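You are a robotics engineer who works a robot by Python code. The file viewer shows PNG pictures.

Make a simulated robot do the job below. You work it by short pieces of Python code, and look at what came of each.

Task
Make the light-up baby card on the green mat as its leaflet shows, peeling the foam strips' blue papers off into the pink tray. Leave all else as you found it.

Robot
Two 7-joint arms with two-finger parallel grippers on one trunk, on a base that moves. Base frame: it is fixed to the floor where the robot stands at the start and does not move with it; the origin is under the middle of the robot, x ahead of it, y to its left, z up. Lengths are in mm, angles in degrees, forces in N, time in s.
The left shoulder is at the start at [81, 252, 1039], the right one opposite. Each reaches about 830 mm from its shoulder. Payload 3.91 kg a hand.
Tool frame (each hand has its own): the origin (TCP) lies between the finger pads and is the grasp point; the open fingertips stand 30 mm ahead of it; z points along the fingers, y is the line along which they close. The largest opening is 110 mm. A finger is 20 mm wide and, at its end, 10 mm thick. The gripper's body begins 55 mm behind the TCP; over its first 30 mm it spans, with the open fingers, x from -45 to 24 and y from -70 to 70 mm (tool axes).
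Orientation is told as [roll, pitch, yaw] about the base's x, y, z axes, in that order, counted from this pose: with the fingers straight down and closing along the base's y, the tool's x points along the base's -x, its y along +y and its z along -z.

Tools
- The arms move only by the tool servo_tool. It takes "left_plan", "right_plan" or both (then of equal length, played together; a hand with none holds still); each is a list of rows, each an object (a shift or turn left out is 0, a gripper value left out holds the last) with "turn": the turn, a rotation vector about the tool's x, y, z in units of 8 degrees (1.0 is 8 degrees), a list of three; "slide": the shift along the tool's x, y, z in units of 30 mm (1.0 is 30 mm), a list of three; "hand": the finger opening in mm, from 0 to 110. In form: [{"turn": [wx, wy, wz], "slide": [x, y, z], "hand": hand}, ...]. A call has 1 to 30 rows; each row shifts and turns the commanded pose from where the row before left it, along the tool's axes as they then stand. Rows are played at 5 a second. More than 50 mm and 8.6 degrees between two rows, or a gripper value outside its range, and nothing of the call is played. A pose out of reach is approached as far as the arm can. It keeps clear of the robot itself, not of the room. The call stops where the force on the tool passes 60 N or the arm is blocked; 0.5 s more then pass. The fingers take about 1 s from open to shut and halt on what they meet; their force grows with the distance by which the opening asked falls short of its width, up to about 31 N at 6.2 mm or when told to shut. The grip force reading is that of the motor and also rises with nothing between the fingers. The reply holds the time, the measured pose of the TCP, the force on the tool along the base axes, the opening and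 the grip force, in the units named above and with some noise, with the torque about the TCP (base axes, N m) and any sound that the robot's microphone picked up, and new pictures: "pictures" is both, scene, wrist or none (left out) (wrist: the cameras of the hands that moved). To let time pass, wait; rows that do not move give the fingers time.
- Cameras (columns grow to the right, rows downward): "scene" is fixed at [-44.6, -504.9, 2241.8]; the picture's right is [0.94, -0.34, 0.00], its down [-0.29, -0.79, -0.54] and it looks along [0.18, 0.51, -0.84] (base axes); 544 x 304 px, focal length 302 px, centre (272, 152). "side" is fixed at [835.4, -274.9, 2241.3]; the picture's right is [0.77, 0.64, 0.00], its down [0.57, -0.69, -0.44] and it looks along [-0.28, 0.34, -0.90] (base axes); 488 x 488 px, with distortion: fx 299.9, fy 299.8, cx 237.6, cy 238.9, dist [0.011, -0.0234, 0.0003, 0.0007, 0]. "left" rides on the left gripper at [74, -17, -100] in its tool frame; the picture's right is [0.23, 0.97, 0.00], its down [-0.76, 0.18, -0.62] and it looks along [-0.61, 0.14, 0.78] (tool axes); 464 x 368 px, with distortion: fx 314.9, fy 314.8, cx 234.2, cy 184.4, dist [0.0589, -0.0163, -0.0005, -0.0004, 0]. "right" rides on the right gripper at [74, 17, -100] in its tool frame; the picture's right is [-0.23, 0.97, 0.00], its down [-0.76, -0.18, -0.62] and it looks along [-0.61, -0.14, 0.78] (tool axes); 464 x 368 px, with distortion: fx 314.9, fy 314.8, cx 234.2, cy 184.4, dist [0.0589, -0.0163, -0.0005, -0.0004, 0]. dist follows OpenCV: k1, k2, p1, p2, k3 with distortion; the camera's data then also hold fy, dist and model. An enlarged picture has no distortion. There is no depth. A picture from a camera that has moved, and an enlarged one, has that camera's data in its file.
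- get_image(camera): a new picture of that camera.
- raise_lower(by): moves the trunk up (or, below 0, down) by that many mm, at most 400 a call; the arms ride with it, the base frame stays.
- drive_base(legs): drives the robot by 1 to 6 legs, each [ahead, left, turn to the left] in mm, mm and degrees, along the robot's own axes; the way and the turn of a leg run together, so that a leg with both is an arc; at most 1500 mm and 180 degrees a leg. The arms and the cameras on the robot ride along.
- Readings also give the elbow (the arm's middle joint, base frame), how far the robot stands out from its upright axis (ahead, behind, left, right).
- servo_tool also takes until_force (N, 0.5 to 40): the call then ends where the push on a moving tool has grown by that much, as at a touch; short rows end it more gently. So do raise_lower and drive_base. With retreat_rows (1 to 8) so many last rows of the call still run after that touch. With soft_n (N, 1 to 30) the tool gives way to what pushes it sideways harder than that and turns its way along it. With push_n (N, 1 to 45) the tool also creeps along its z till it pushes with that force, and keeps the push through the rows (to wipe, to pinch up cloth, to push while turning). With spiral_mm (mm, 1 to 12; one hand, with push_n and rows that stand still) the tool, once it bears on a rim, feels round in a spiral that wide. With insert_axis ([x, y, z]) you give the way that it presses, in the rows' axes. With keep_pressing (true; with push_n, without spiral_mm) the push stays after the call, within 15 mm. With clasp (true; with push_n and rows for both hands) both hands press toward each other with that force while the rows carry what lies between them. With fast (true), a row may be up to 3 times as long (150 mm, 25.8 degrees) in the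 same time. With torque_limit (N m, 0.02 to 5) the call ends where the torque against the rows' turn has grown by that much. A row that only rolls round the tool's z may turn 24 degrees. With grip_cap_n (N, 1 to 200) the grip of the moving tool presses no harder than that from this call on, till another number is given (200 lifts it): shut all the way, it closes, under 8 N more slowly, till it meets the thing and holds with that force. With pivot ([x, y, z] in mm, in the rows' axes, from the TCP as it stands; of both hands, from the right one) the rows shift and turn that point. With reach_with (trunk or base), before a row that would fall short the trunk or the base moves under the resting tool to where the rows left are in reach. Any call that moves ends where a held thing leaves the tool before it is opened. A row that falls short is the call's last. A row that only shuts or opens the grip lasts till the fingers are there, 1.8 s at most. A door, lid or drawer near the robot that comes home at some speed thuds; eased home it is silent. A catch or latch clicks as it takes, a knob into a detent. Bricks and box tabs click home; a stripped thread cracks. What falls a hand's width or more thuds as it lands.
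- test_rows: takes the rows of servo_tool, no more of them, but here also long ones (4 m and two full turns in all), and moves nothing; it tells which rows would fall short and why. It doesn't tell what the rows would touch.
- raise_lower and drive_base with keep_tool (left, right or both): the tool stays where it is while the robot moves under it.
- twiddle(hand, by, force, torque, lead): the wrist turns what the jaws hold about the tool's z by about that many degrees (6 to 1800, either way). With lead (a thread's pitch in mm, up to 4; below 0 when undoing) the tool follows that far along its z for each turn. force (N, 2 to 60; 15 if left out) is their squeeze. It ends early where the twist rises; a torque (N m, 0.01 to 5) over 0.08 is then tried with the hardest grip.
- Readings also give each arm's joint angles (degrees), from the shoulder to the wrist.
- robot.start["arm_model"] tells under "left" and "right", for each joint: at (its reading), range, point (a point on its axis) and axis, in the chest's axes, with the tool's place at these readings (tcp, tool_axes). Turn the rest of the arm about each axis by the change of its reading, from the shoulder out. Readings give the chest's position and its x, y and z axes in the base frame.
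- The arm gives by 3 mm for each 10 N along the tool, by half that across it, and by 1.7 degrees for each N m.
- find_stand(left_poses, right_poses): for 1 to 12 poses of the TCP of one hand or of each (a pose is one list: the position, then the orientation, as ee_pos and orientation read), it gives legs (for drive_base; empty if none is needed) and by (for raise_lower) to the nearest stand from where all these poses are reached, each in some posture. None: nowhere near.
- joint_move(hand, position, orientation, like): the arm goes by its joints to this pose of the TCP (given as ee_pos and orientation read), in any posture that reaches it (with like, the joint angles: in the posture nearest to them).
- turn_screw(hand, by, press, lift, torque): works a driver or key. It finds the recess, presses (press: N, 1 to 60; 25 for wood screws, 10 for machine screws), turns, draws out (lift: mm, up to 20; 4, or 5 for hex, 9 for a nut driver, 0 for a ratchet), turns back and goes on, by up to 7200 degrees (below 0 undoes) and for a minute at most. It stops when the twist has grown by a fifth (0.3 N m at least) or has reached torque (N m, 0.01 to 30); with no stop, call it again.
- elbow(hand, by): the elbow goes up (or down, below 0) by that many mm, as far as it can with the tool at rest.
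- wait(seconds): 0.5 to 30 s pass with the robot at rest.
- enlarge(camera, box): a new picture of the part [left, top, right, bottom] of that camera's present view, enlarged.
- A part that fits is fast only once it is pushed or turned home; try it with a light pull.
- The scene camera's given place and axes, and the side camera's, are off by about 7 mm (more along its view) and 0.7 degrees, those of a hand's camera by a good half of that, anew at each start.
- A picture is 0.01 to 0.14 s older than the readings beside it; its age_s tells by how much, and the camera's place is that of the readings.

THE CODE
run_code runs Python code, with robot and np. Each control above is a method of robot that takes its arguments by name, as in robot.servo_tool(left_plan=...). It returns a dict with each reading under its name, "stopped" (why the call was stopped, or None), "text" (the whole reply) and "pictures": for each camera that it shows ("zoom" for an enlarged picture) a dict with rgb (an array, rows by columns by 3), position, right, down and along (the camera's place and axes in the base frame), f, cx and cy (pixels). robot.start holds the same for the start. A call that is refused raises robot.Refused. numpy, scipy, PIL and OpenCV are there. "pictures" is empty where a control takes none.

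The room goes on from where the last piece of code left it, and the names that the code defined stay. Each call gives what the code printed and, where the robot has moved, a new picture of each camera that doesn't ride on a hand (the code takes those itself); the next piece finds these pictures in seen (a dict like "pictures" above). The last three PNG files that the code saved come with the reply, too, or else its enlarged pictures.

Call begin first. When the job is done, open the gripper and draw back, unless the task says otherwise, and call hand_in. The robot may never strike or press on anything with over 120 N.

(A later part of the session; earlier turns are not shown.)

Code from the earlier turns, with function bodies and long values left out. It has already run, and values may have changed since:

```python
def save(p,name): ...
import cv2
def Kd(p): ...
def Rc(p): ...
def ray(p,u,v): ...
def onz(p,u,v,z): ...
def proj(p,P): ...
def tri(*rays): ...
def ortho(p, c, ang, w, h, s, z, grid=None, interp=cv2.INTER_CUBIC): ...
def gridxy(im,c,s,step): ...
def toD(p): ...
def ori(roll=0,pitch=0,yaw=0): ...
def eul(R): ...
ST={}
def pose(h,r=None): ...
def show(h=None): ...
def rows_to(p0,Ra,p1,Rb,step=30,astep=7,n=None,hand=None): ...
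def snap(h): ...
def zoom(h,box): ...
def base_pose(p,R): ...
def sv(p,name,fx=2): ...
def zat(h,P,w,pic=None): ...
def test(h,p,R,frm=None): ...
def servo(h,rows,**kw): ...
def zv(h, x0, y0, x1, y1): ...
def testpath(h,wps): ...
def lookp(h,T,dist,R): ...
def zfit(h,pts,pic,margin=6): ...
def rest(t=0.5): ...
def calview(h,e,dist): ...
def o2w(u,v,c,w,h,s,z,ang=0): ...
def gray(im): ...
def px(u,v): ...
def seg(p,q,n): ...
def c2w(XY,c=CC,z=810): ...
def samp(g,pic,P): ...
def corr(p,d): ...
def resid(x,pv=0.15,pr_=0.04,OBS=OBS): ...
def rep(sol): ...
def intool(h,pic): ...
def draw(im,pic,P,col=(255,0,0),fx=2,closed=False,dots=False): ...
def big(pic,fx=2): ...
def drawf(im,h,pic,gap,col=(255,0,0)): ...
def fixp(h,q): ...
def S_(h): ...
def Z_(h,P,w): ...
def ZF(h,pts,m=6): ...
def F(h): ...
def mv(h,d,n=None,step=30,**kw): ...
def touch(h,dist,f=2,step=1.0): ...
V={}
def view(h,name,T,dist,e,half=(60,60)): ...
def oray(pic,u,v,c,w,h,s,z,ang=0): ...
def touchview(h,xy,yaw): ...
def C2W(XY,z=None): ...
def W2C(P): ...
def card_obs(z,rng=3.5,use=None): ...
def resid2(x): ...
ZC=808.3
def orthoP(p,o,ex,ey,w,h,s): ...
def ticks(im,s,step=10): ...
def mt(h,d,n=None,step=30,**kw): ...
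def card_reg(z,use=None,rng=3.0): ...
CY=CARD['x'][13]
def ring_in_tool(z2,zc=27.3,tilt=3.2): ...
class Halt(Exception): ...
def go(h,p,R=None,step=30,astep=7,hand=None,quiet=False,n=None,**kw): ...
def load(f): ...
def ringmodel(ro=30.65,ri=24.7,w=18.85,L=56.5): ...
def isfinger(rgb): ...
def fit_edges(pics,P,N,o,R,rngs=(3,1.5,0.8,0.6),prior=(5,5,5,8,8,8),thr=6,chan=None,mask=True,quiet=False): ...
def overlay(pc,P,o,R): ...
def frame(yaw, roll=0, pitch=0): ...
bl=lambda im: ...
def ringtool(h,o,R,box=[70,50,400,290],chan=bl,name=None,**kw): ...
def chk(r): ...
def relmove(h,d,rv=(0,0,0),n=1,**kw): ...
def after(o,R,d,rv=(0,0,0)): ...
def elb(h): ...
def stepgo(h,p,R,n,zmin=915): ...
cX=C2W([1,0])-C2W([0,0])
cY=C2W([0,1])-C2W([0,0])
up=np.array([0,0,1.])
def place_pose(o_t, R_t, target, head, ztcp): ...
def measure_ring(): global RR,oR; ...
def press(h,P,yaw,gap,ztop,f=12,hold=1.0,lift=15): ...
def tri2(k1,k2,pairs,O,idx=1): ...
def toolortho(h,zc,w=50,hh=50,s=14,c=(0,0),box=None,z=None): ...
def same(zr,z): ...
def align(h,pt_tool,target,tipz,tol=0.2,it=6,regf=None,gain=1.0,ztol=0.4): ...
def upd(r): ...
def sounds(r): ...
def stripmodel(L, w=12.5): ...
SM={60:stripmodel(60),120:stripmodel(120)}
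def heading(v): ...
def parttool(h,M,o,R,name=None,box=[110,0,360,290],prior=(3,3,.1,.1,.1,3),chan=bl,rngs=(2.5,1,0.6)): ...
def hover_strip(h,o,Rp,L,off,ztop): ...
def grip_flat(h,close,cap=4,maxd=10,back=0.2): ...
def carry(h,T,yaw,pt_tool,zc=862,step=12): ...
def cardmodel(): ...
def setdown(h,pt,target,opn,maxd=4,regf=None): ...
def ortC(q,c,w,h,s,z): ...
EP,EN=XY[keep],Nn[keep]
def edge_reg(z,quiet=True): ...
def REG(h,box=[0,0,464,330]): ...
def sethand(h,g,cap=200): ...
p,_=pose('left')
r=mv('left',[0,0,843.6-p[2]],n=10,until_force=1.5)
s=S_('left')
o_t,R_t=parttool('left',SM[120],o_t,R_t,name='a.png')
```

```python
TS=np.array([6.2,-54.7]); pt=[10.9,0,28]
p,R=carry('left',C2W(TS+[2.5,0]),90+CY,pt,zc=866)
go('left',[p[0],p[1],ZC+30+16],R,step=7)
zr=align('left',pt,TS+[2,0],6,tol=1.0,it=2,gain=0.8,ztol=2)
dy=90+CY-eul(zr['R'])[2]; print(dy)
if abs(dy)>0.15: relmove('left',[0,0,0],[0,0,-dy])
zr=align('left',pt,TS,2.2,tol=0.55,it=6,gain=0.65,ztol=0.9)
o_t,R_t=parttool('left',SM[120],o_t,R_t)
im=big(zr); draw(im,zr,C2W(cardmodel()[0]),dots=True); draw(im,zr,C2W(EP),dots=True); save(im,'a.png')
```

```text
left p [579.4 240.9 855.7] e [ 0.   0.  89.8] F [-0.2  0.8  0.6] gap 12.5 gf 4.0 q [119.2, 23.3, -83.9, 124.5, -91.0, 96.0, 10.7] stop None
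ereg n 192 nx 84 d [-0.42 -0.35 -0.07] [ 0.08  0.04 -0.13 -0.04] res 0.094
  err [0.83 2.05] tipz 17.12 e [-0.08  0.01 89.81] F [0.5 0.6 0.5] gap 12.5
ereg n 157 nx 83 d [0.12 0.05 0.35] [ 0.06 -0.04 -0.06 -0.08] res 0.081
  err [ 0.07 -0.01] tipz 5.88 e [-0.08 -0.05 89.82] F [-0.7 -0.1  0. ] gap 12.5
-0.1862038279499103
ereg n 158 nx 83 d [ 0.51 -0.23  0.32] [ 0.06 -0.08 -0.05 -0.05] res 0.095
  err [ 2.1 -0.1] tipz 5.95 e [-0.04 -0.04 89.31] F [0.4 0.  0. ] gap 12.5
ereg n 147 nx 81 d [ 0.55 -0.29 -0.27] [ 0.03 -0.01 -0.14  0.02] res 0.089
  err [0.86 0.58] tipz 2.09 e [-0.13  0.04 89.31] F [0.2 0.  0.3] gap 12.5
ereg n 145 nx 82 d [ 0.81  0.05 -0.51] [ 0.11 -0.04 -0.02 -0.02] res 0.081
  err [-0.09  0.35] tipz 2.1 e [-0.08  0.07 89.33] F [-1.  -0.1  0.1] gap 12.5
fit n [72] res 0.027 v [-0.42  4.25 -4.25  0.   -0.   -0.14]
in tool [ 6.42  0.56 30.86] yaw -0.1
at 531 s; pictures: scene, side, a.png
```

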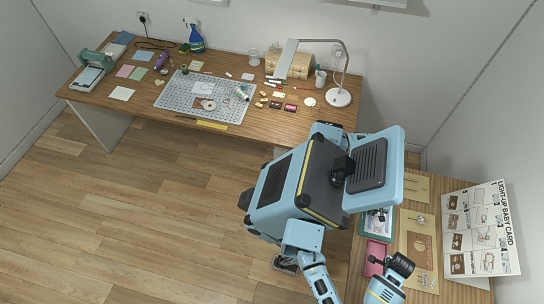

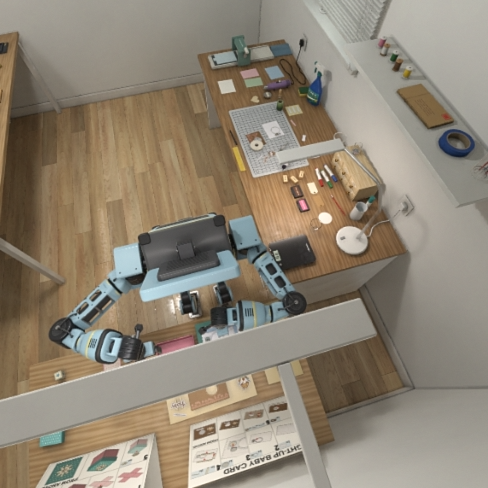

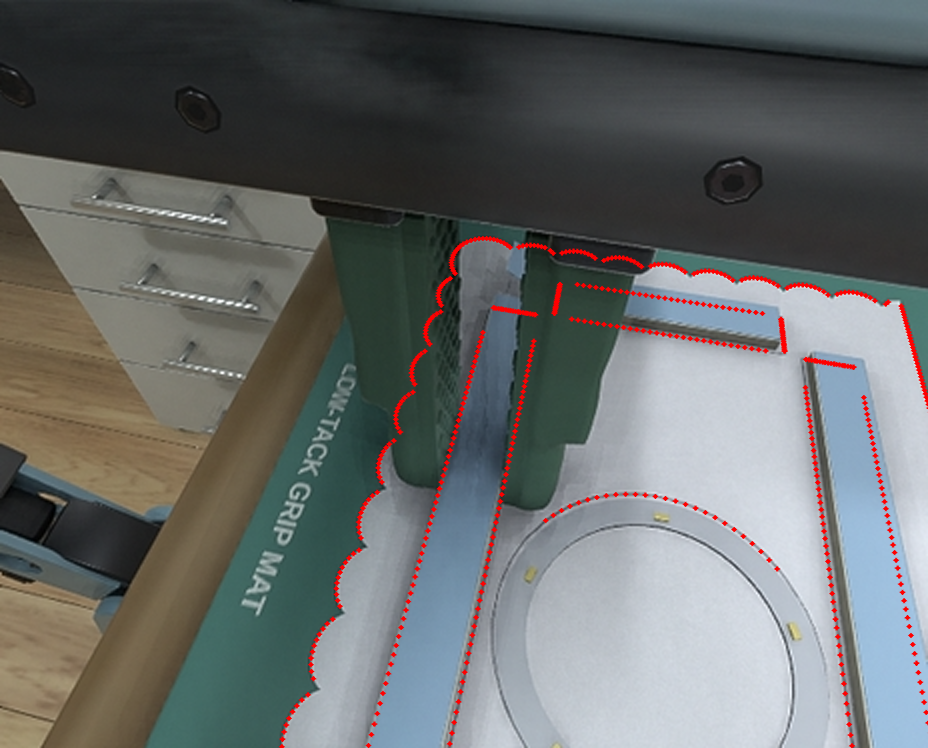

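```python
setdown('left',pt,TS,16.5,maxd=5)
for x in(-39,-10,22,52): press('left',C2W([x,-54.7]),90+CY,3,ZC+3.3,f=14,lift=12)
mv('left',[0,0,20]); sethand('left',110); go('left',C2W([6,-25])+[0,0,125],ori(0,0,0)); rest(0.5); zr=REG('left')
save(ticks(ortC(same(zr,ZF('left',C2W([[-75,-70],[90,-70],[-75,50],[90,50]]))),[6,-13.5],190,140,6,ZC+3.3),6),'a.png')
```

```text
ereg n 140 nx 83 d [-0.37 -0.19  0.49] [-0.02  0.04 -0.11 -0.01] res 0.073
down err [ 0.04 -0.25] tipz 0.01 True
press at [-40.4 -54.6] touch z 3.8 tip z 3.1 F [-1.   1.   9.5] []
press at [-11.2 -53.9] touch z 3.7 tip z 3.2 F [0.3 1.7 8.6] []
press at [ 22.1 -55. ] touch z 3.9 tip z 3.5 F [-0.5  0.3  9.1] []
press at [ 51.7 -54.7] touch z 3.3 tip z 1.8 F [-1.3  0.1 10.2] []
left p [607.7 231.  932.3] e [-0.3  0.  -0.1] F [ 0.7  0.7 -0.2] gap 109.5 gf 0.1 q [128.1, 21.6, -78.2, 116.6, -80.5, 99.8, -83.8] stop None
ereg n 356 nx 168 d [-0.92  0.01 -0.86] [0.05 0.03 0.01 0.07] res 0.109
at 565 s; pictures: scene, side, a.png
```

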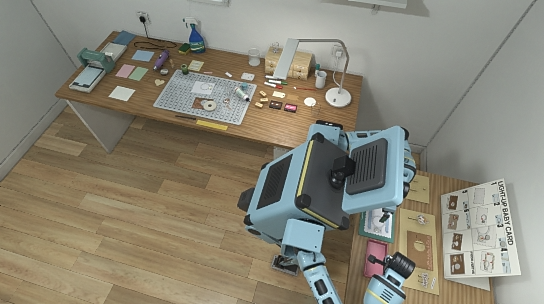

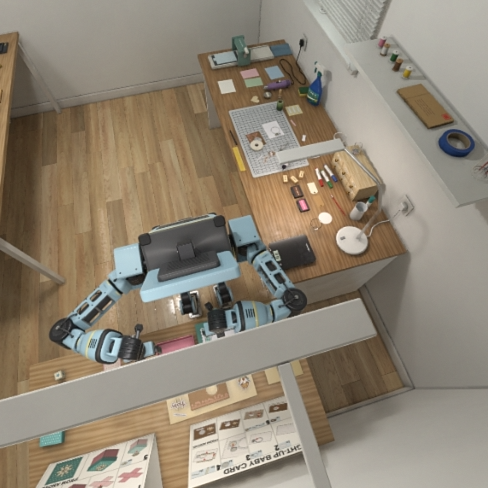

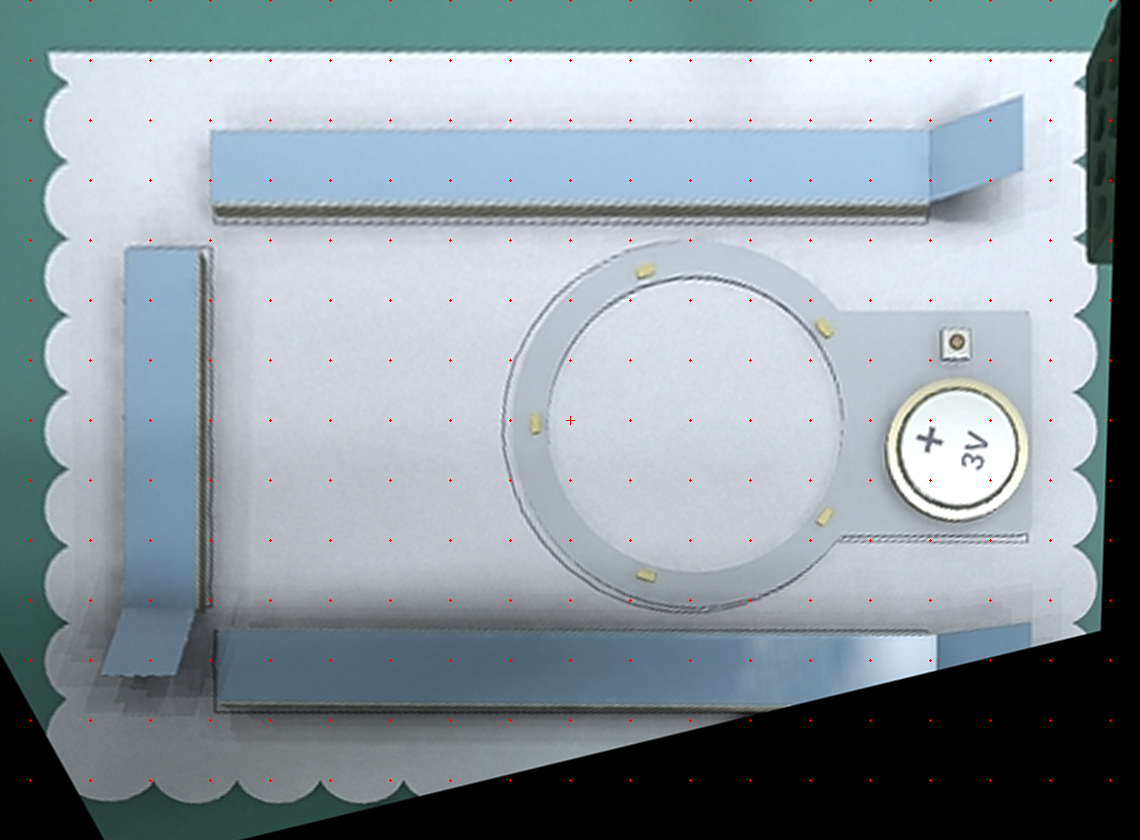

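```python
view('left','tA',[630,60,815],280,(0,0,0),(50,85)) if False else None
go('right',[600,20,950],ori(0,0,0),hand=110); rest(0.5); a=S_('right')
go('right',[610,-10,930],ori(0,0,-60)); rest(0.5); b=S_('right'); V['tA']=(a,a); V['tB']=(b,b)
O=([625,25],220,130,3,826)
save(np.hstack([ticks(ortho(V[k][0],O[0],0,*O[1:]),3) for k in('tA','tB')]),'b.png')
go('right',[600,-170,960],ori(0,0,0))
sethand('left',19); TT=np.array([-62.1,-55.5])
go('left',C2W(TT)+[0,0,30+25],ori(0,0,CY))
zr=align('left',[0,0,30],TT,16,tol=0.7,it=3,gain=0.7,ztol=1.5)
zr=align('left',[0,0,30],TT,5.2,tol=0.6,it=4,gain=0.7,ztol=0.7)
sv(Z_('left',C2W(TT,ZC+10),130),'a.png')
```

```text
right p [599.7  20.5 949.4] e [-0.2  0.  -0. ] F [ 0.1  0.8 -0.2] gap 109.6 gf 0.0 q [128.3, 44.4, -75.0, 127.9, -75.9, 102.2, -94.5] stop None
right p [608.6 -10.3 931. ] e [  0.1   0.1 -59.7] F [ 0.9  0.1 -0.1] gap 109.6 gf 0.1 q [128.8, 50.8, -80.0, 128.4, -78.5, 98.8, -41.6] stop None
right p [ 600.3 -170.4  959. ] e [ 0.1 -0.2  0.1] F [-0.5 -0.3 -0.3] gap 109.6 gf 0.0 q [124.9, 76.6, -69.8, 125.7, -76.8, 106.9, -128.9] stop None
left p [575.8 301.7 864.7] e [ 0.   0.  -0.4] F [ 0.  -0.2  0. ] gap 18.7 gf 0.1 q [119.9, 35.3, -83.6, 131.5, -89.4, 95.2, -84.3] stop None
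ereg n 255 nx 97 d [ 0.89 -0.1  -0.93] [-0.06  0.03 -0.07 -0.04] res 0.112
  err [-1.07 -0.37] tipz 25.09 e [ 0.14 -0.02 -0.42] F [-0.3  0.5  0.7] gap 18.7
ereg n 153 nx 88 d [ 0.04 -0.74  0.01] [-0.06  0.04 -0.    0.01] res 0.08
  err [-0.57 -0.25] tipz 16.5 e [ 0.22  0.02 -0.39] F [-0.2 -0.4 -0.3] gap 18.7
ereg n 153 nx 88 d [ 0.08 -0.66 -0.01] [-0.04  0.03  0.   -0.  ] res 0.06
  err [-0.61 -0.17] tipz 16.54 e [ 0.2   0.03 -0.39] F [ 0.6 -0.  -0.1] gap 18.7
ereg n 134 nx 70 d [ 0.52 -0.54  0.2 ] [-0.05  0.03  0.02 -0.04] res 0.078
  err [-0.1   0.05] tipz 4.42 e [ 0.06 -0.1  -0.4 ] F [ 1.4 -0.7 -0.8] gap 18.7
ereg n 136 nx 72 d [ 0.84 -0.15  0.22] [-0.01  0.12 -0.05 -0.01] res 0.063
  err [-0.11 -0.01] tipz 5.53 e [ 0.22  0.01 -0.39] F [-0.2  0.2  0.4] gap 18.7
at 578 s; pictures: scene, side, b.png, a.png
```

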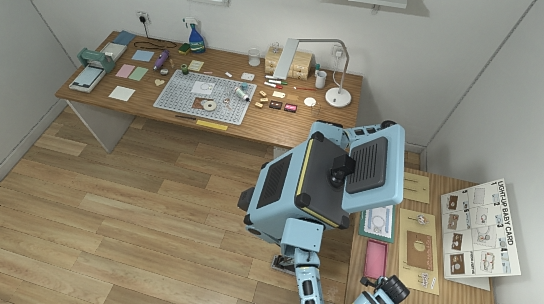

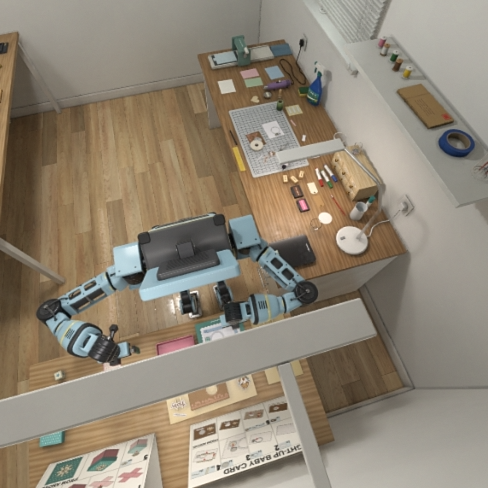

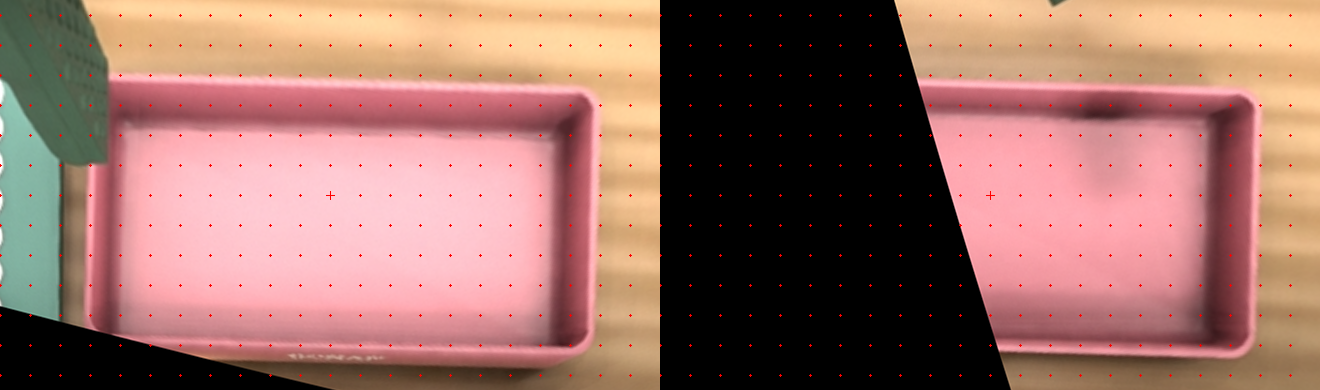

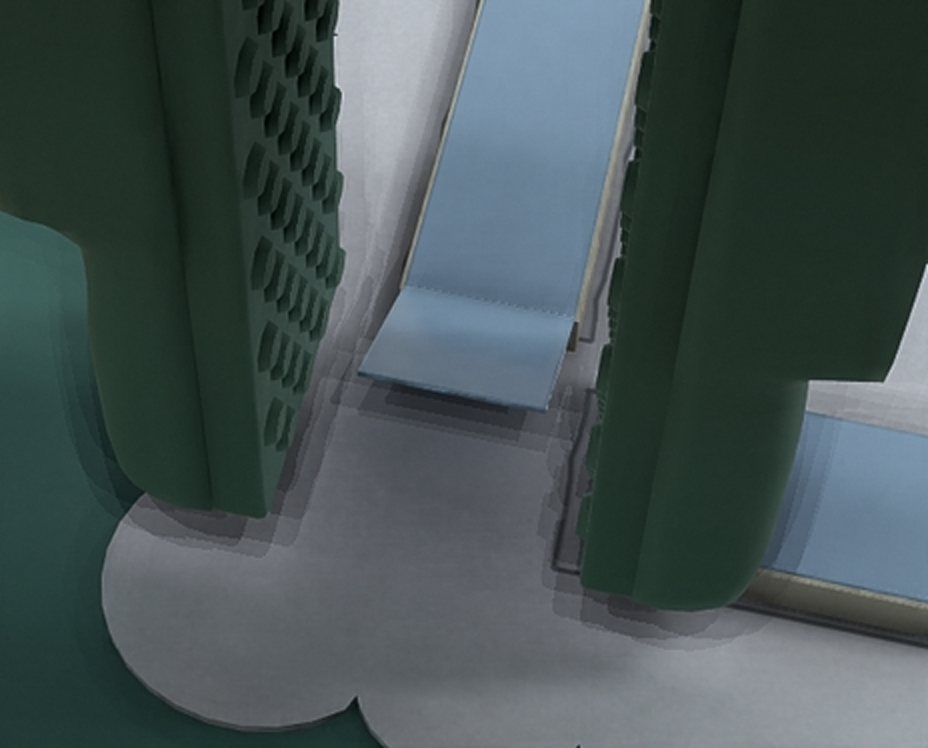

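```python
servo('left',[{'hand':7},{'hand':7}],grip_cap_n=4); rest(0.6); show('left')
a=zoom('left',[140,60,330,260])
for i in range(3):
    r=mv('left',cY*3+up*4,n=2); rest(0.5); print(F('left').round(1),ST['left_finger_gap'],r['stopped'])
b=zoom('left',[140,60,330,260])
save(np.hstack([big(a,1.6),big(b,1.6)]),'a.png')
```

```text
left p [576.1 301.4 843.1] e [ 0.1  0.  -0.3] F [0.  0.6 0. ] gap 11.4 gf 11.4 q [117.7, 35.2, -85.4, 131.4, -92.8, 94.2, -84.4] stop None
[0.3 0.5 0.7] 11.4 None
[1.1 0.7 0.6] 11.4 None
[ 0.1 -0.1  0.1] 11.4 None
at 584 s; pictures: scene, side, a.png
```

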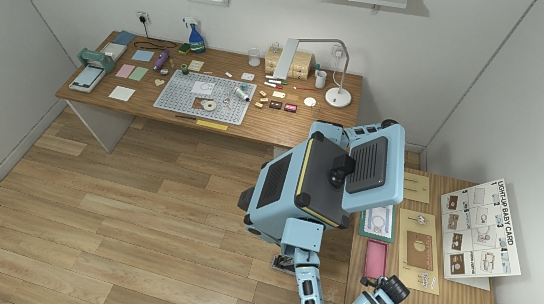

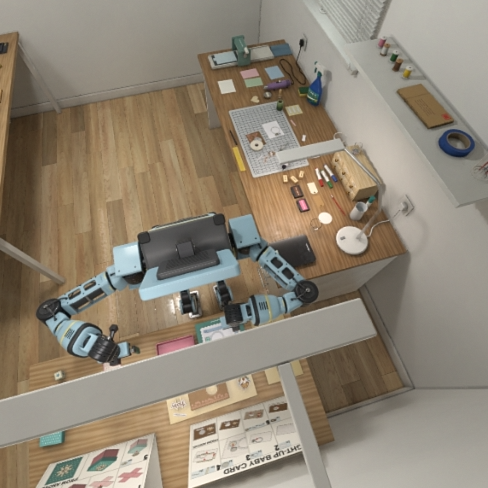

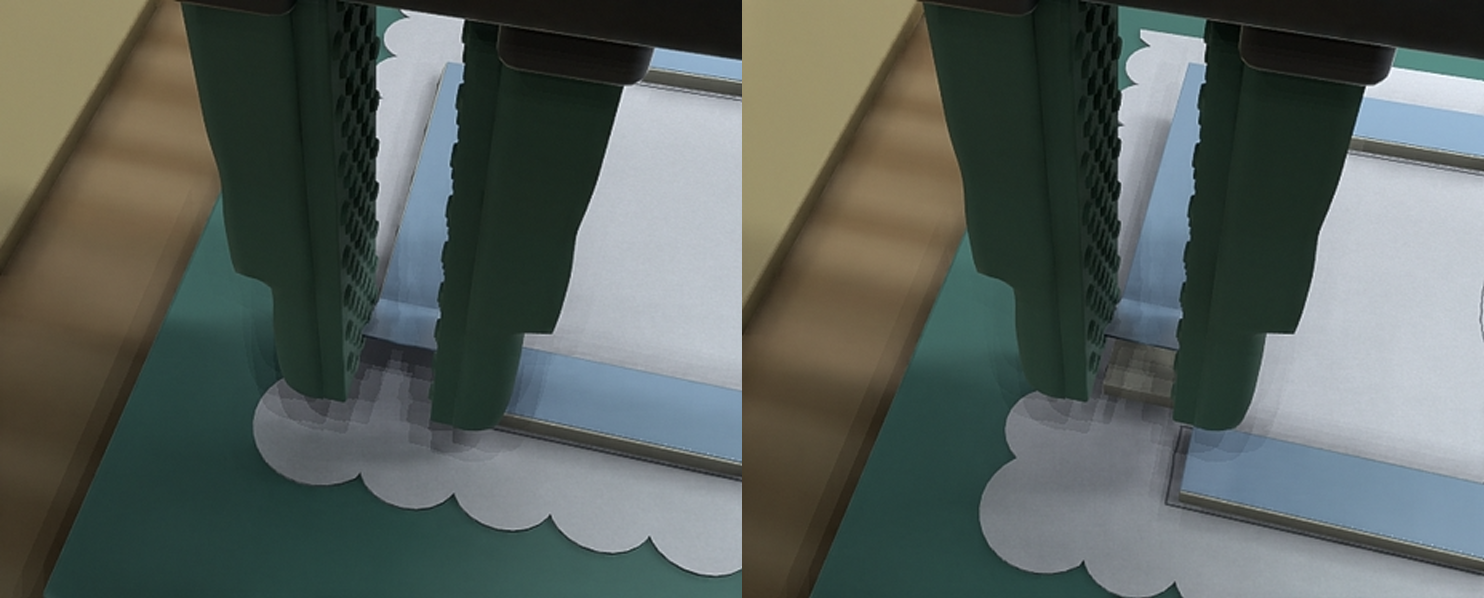

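```python
chk(mv('left',cY*5+up*25,n=5)); rest(0.5); show('left')
sv(zoom('left',[60,0,400,280]),'a.png')
p=robot.enlarge(camera='scene',box=[350,190,410,250])['pictures']['zoom']; save(cv2.resize(p['rgb'],None,fx=2,fy=2),'b.png')
```

```text
left p [589.8 300.7 879.5] e [ 0.1  0.  -0.4] F [-0.3  0.9  0.4] gap 11.4 gf 10.7 q [121.5, 34.8, -82.5, 128.4, -87.3, 96.1, -86.7] stop None
at 585 s; pictures: scene, side, a.png, b.png
```

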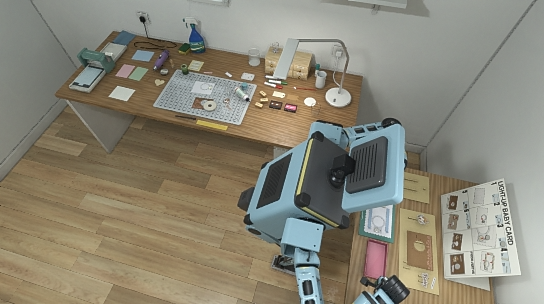

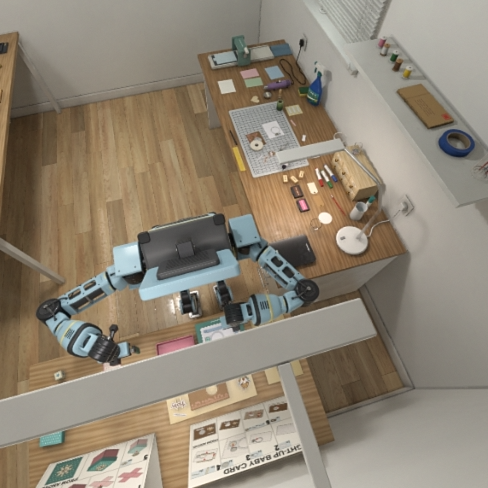

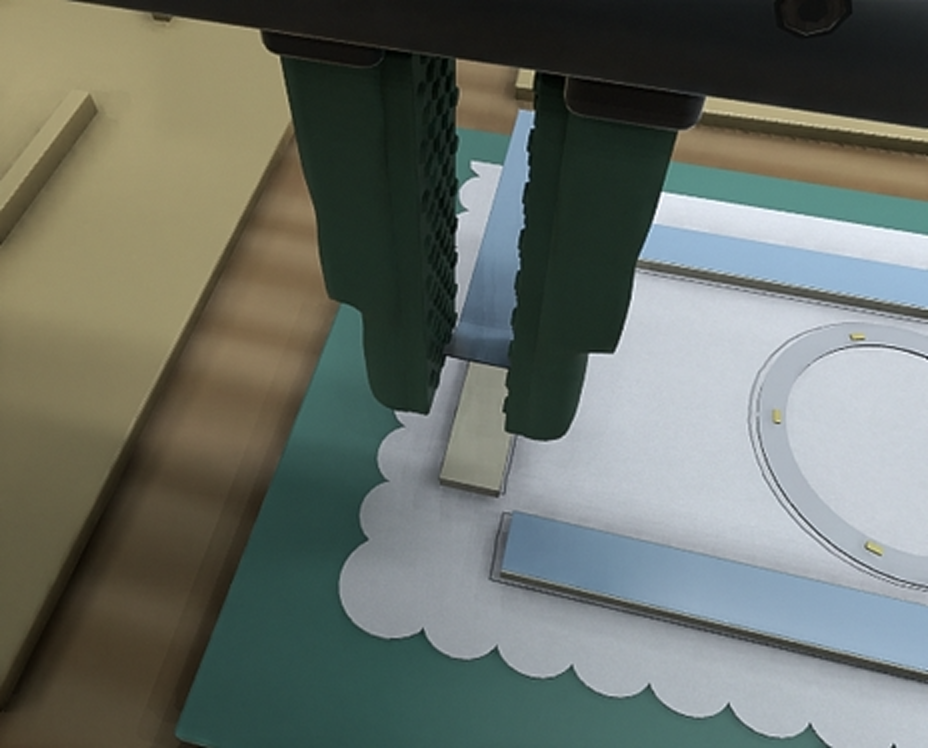

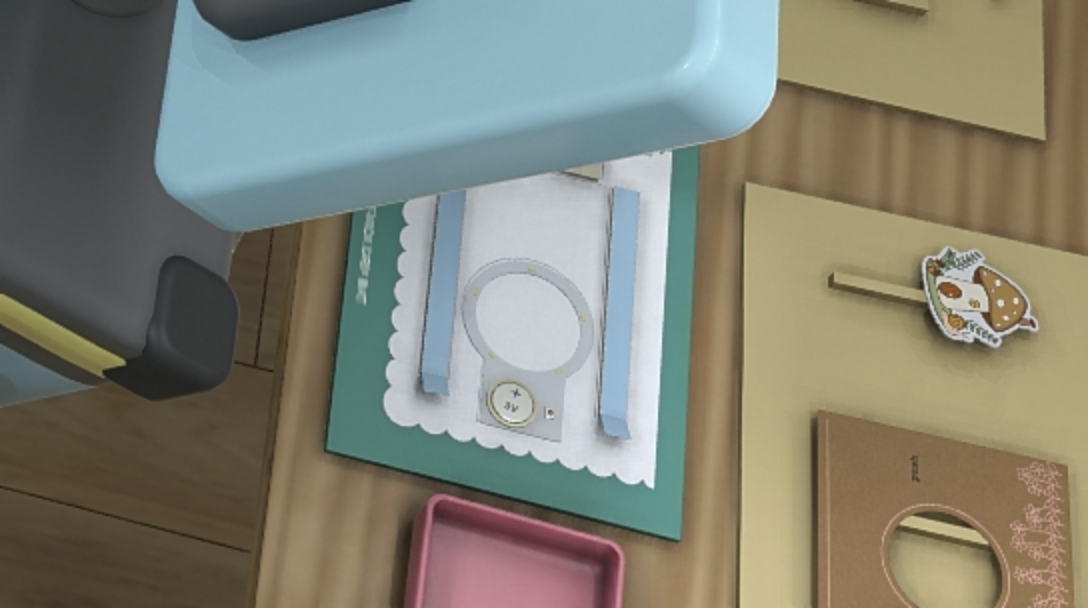

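```python
go('right',[600,-260,980],ori(0,0,0))
print(test('left',[612,15,880],ori(0,0,80)))
go('left',[612,15,880],ori(0,0,80),step=14,astep=5); rest(0.5)
a=zoom('left',[30,0,430,300])
go('left',[612,15,845],ori(0,0,80),step=7,until_force=3); rest(0.5)
b=zoom('left',[30,0,430,300]); save(np.hstack([big(a,1.5),big(b,1.5)]),'a.png')
```

```text
right p [ 601.8 -260.6  980.9] e [-0.4  0.1 -0.1] F [ 0.3  0.8 -0.5] gap 109.6 gf 0.1 q [123.9, 84.4, -66.8, 115.8, -79.4, 111.6, -146.6] stop None
left hand would fall short: row 7 (row 7: the arm would meet the robot's body; short by 11.0 mm and 3.0 degrees; the last pose is in reach with the trunk moved by 50.0 mm; with reach_with the robot looks for a place from which the rows are in reach)
  !! left hand out of reach, approached as far as the arm can row 21 (row 21: the arm would meet the robot's body; short by 11.0 mm and 3.0 degrees) t 591.0
left p [614.3  24.5 880.7] e [ 0.1 -0.2 77. ] F [-0.1  0.5 -0.5] gap 11.4 gf 10.9 q [124.6, -13.9, -85.8, 80.1, -89.6, 94.3, -9.0] stop None
left p [611.3  14.9 845.6] e [-0.2  0.  80.1] F [ 0.3 -0.2  0.1] gap 11.4 gf 11.2 q [117.8, -15.5, -85.3, 78.7, -96.8, 95.0, -6.1] stop None
at 594 s; pictures: scene, side, a.png
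```

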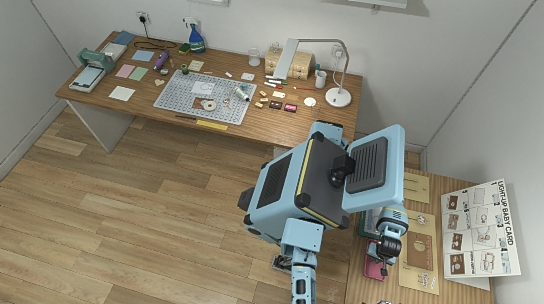

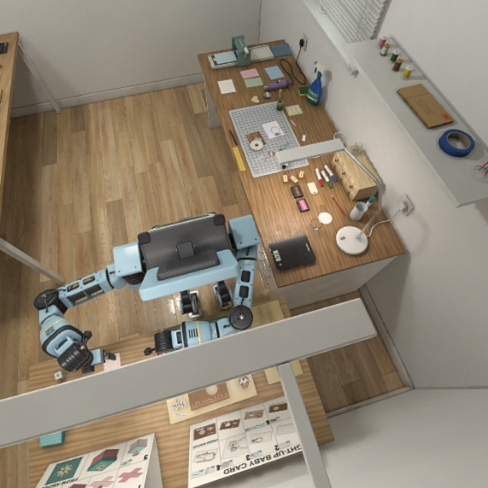

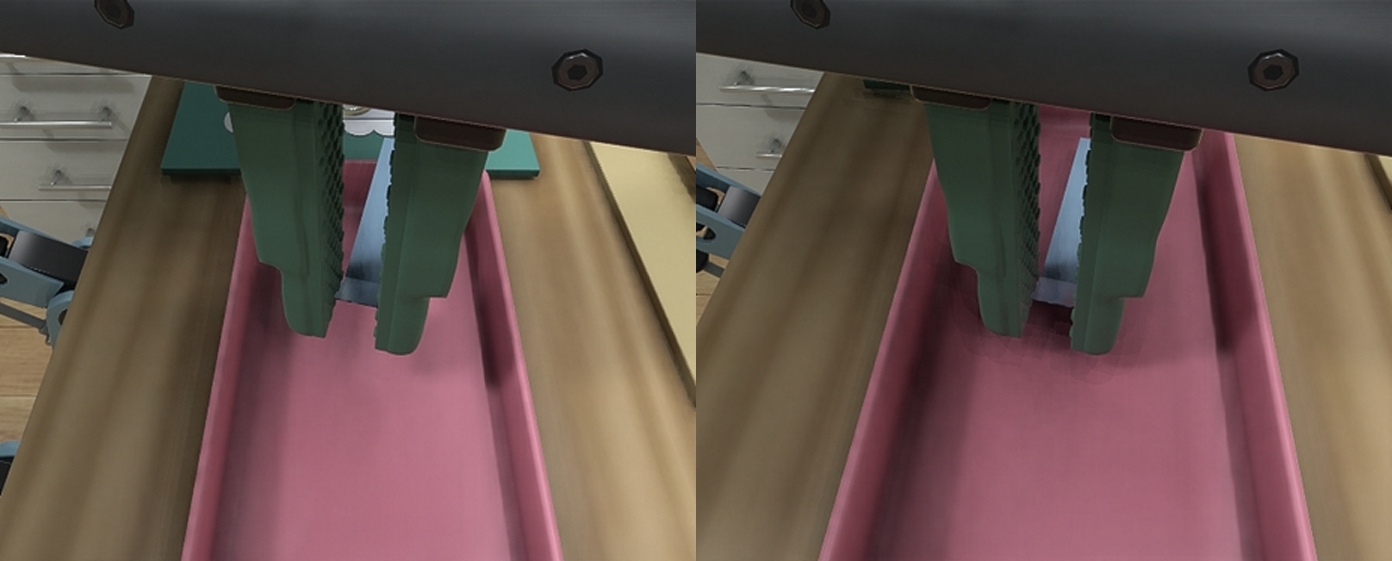

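```python
chk(mv('left',[0,0,-4],n=2,until_force=3)); servo('left',[{'hand':24},{'hand':24}]); 
mv('left',[0,25,35],n=3); rest(0.5); a=zoom('left',[30,0,430,300]); sv(a,'b.png')
go('left',[620,200,920],ori(0,0,60),quiet=True); go('left',[620,560,960],ori(0,0,0))
go('right',[620,60,930],ori(0,0,-80),quiet=True); sethand('right',19)
def tabgrip(h,TT,yaw):
    go(h,C2W(TT)+[0,0,30+28],ori(0,0,yaw))
    zr=align(h,[0,0,30],TT,17,tol=0.8,it=3,gain=0.7,ztol=1.5)
    zr=align(h,[0,0,30],TT,5.0,tol=0.7,it=4,gain=0.7,ztol=0.7)
    sv(Z_(h,C2W(TT,ZC+10),150),'a.png')
tabgrip('right',np.array([76.5,28.5]),-90+CY)
```

```text
left p [621.9 559.7 959.6] e [ 0.3  0.2 -0.2] F [-0.1  0.5  0.1] gap 24.6 gf 0.0 q [120.4, 74.5, -66.2, 120.8, -79.6, 108.6, -132.3] stop None
right p [659.9 159.4 864.9] e [ -0.5   0.  -90.4] F [ 0.1 -0.3 -0.3] gap 19.4 gf 0.0 q [121.6, 19.2, -84.5, 106.1, -90.1, 95.2, -2.9] stop None
ereg n 173 nx 84 d [-0.79  0.36  0.41] [-0.01 -0.03  0.03 -0.03] res 0.075
  err [ 2.23 -0.12] tipz 27.59 e [ -0.34   0.05 -90.28] F [-0.1  0.1 -0.4] gap 19.4
ereg n 160 nx 73 d [-1.03 -0.29  0.9 ] [ 0.   -0.07  0.06 -0.04] res 0.071
  err [0.11 0.1 ] tipz 17.07 e [ -0.36  -0.   -90.28] F [0.2 0.9 0.3] gap 19.4
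ereg n 159 nx 72 d [-1.06 -0.25  0.86] [-0.   -0.06  0.05 -0.06] res 0.066
  err [0.14 0.11] tipz 17.03 e [ -0.37  -0.01 -90.28] F [-1.  -0.2  0. ] gap 19.4
ereg n 138 nx 67 d [-0.67  0.19  0.77] [-0.02 -0.03 -0.05 -0.04] res 0.065
  err [-0.05  0.13] tipz 5.64 e [ -0.31   0.04 -90.26] F [-0.1  0.7  0.4] gap 19.4
at 610 s; pictures: scene, side, b.png, a.png
```

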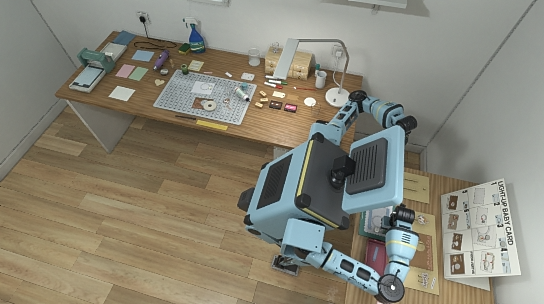

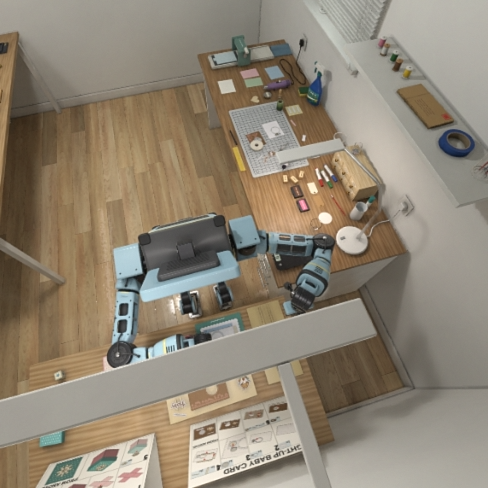

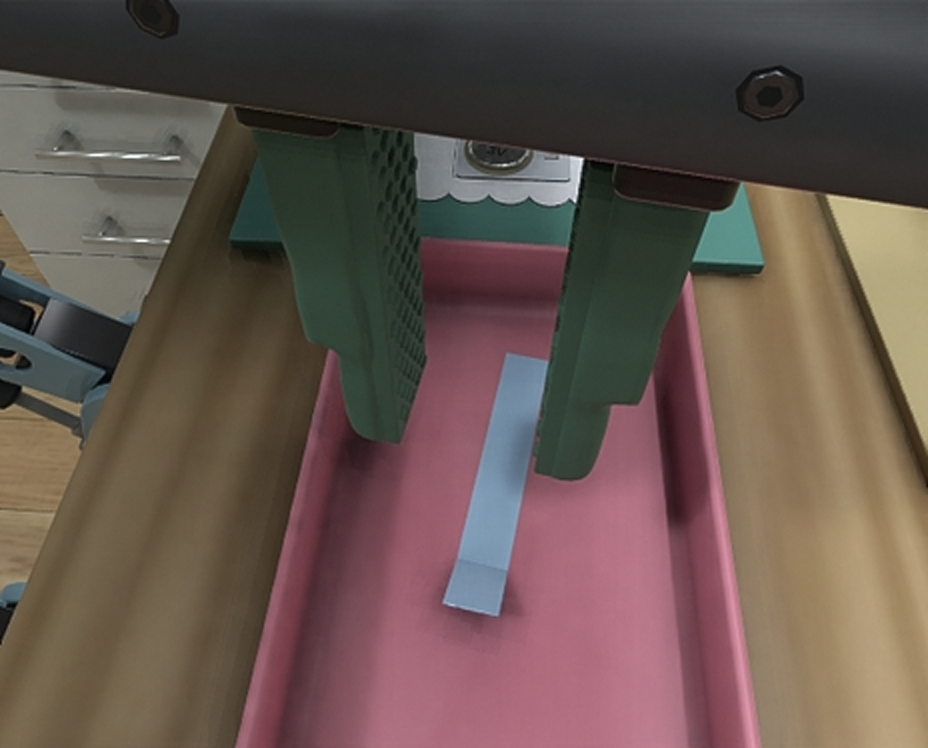

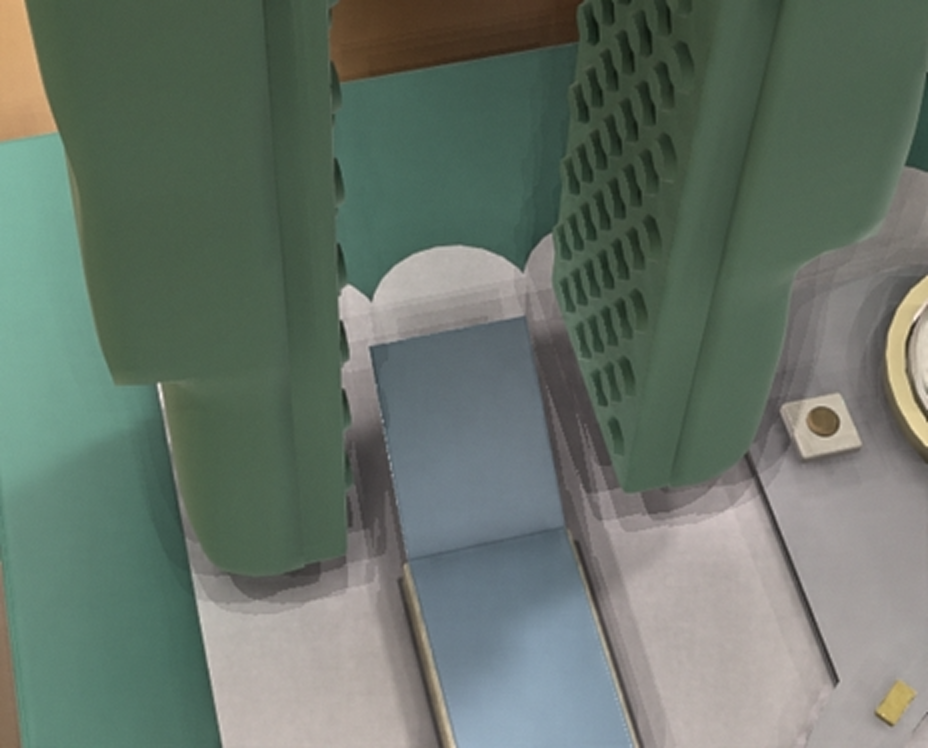

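```python
def peel(h,d):
    servo(h,[{'hand':7},{'hand':7}],grip_cap_n=6); rest(0.6); show(h)
    for i in range(4):
        r=mv(h,d*2+up*3,n=2); rest(0.5); print(F(h).round(1),ST[h+'_finger_gap'],r['stopped'])
        if np.linalg.norm(F(h))>6 or r['stopped']: break
    sv(zoom(h,[60,0,400,280]),'a.png')
peel('right',-cX)
p=robot.enlarge(camera='scene',box=[350,190,410,250])['pictures']['zoom']; save(cv2.resize(p['rgb'],None,fx=2,fy=2),'b.png')
```

```text
right p [660.7 161.2 842.7] e [ -0.4   0.  -90.3] F [ 0.1 -1.   0.1] gap 11.3 gf 6.2 q [121.0, 19.1, -87.1, 106.1, -91.6, 92.6, -2.9] stop None
[-0.5 -0.3 -0.3] 11.3 None
[0.2 0.9 0.4] 11.3 None
[-0.6  0.5  0.8] 11.3 None
[-0.4  0.4  0.8] 11.3 None
at 617 s; pictures: scene, side, a.png, b.png
```

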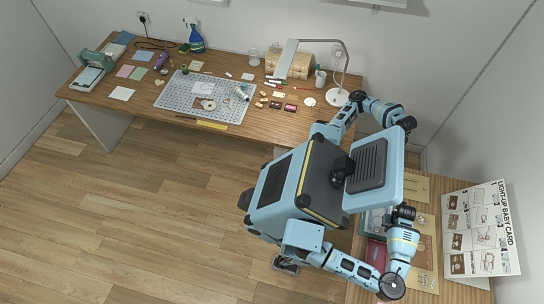

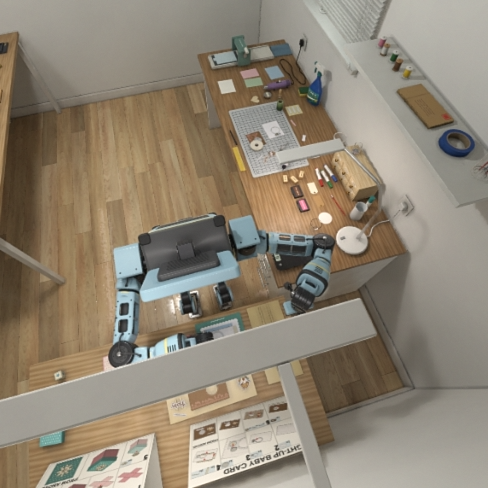

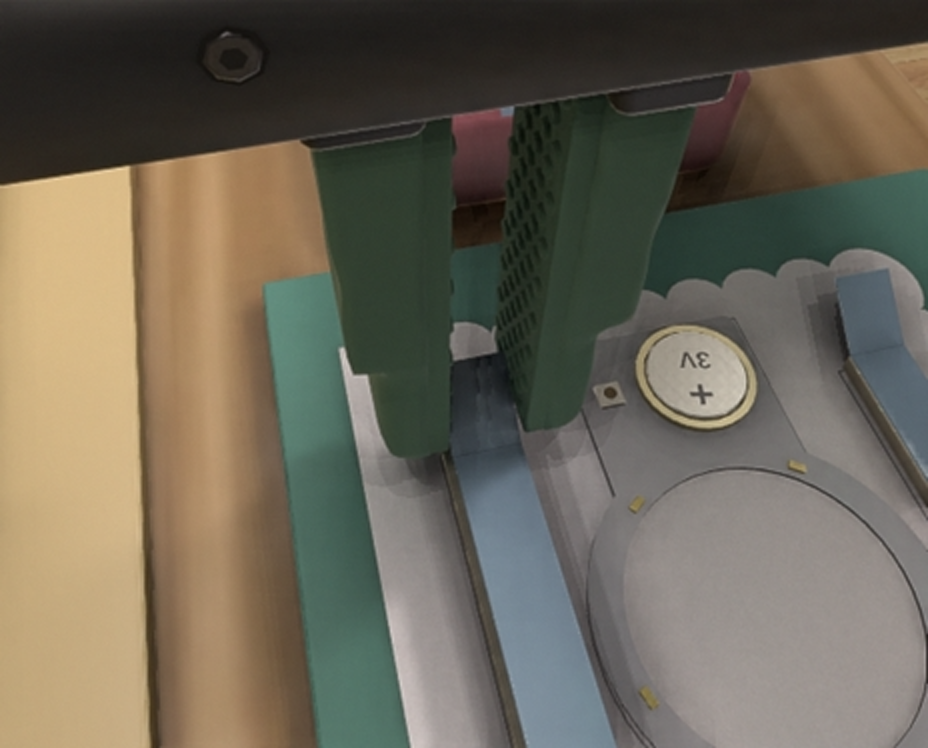

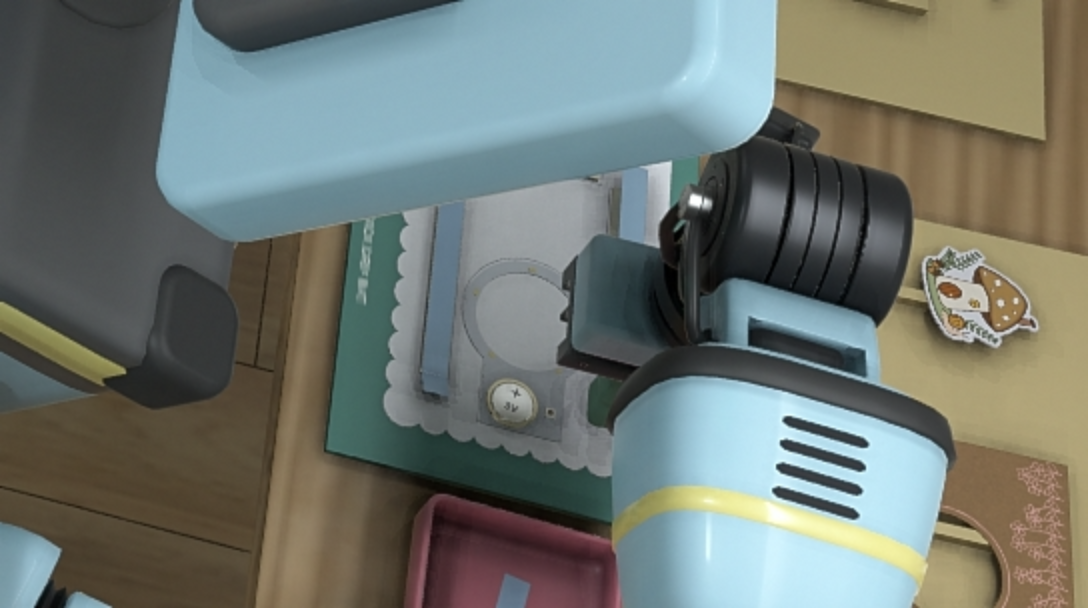

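```python
def totray(h,a_):
    p,_=pose(h); chk(mv(h,[0,0,878-p[2]],step=8)); R=ori(0,0,-91.5)
    go(h,[a_,-40,878],R,step=14); rest(0.5); a=zoom(h,[30,0,430,300])
    go(h,[a_,-40,844],R,step=7,until_force=3); servo(h,[{'hand':19},{'hand':19}])
    mv(h,[0,0,40],n=3); mv(h,[0,45,30]); sethand(h,70); rest(0.5); b=zoom(h,[0,0,464,300]); sethand(h,19)
    save(np.hstack([big(a,1.5),big(b,1.5)]),'b.png')
totray('right',629)
tabgrip('right',np.array([77.8,-54.9]),-90+CY)
```

```text
right p [628.5 -38.8 879. ] e [  0.1  -0.2 -91.6] F [-0.2 -0.  -0.1] gap 11.3 gf 6.2 q [121.6, 55.0, -81.1, 126.7, -86.7, 96.7, -16.5] stop None
right p [629.7 -40.5 843.7] e [  0.3   0.2 -91.4] F [0.4 0.  0. ] gap 11.3 gf 6.2 q [117.4, 55.9, -84.0, 127.2, -92.3, 92.5, -17.7] stop None
right p [574.  162.2 867.1] e [  0.1  -0.1 -90.4] F [-0.8 -0.8  0.5] gap 19.2 gf 0.1 q [122.6, 19.0, -85.3, 122.0, -88.7, 94.4, 13.5] stop None
ereg n 169 nx 97 d [ 0.74 -0.1   0.11] [ 0.    0.02  0.1  -0.03] res 0.058
  err [-0.63 -0.35] tipz 28.77 e [  0.14   0.02 -90.53] F [-0.3  0.5 -0.5] gap 19.2
ereg n 160 nx 95 d [-0.16  0.68  0.66] [ 0.01 -0.01 -0.01 -0.09] res 0.06
  err [0.09 0.93] tipz 16.51 e [  0.14  -0.05 -90.53] F [-0.7 -0.2  0.8] gap 19.2
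ereg n 155 nx 95 d [-0.17  0.03  0.38] [-0.01 -0.02  0.02 -0.07] res 0.071
  err [ 0.44 -0.01] tipz 16.58 e [  0.11   0.02 -90.53] F [ 0.2 -0.8  1.3] gap 19.2
ereg n 155 nx 95 d [-0.16  0.04  0.41] [-0.01 -0.02  0.03 -0.06] res 0.064
  err [ 0.43 -0.01] tipz 16.61 e [  0.11   0.01 -90.54] F [-0.5 -0.2  0.2] gap 19.2
ereg n 120 nx 90 d [-0.29  0.04  1.01] [-0.02 -0.   -0.08 -0.07] res 0.052
  err [-0.68 -0.28] tipz 5.53 e [  0.12  -0.05 -90.53] F [-0.2  1.   0.3] gap 19.2
at 635 s; pictures: scene, side, b.png, a.png
```

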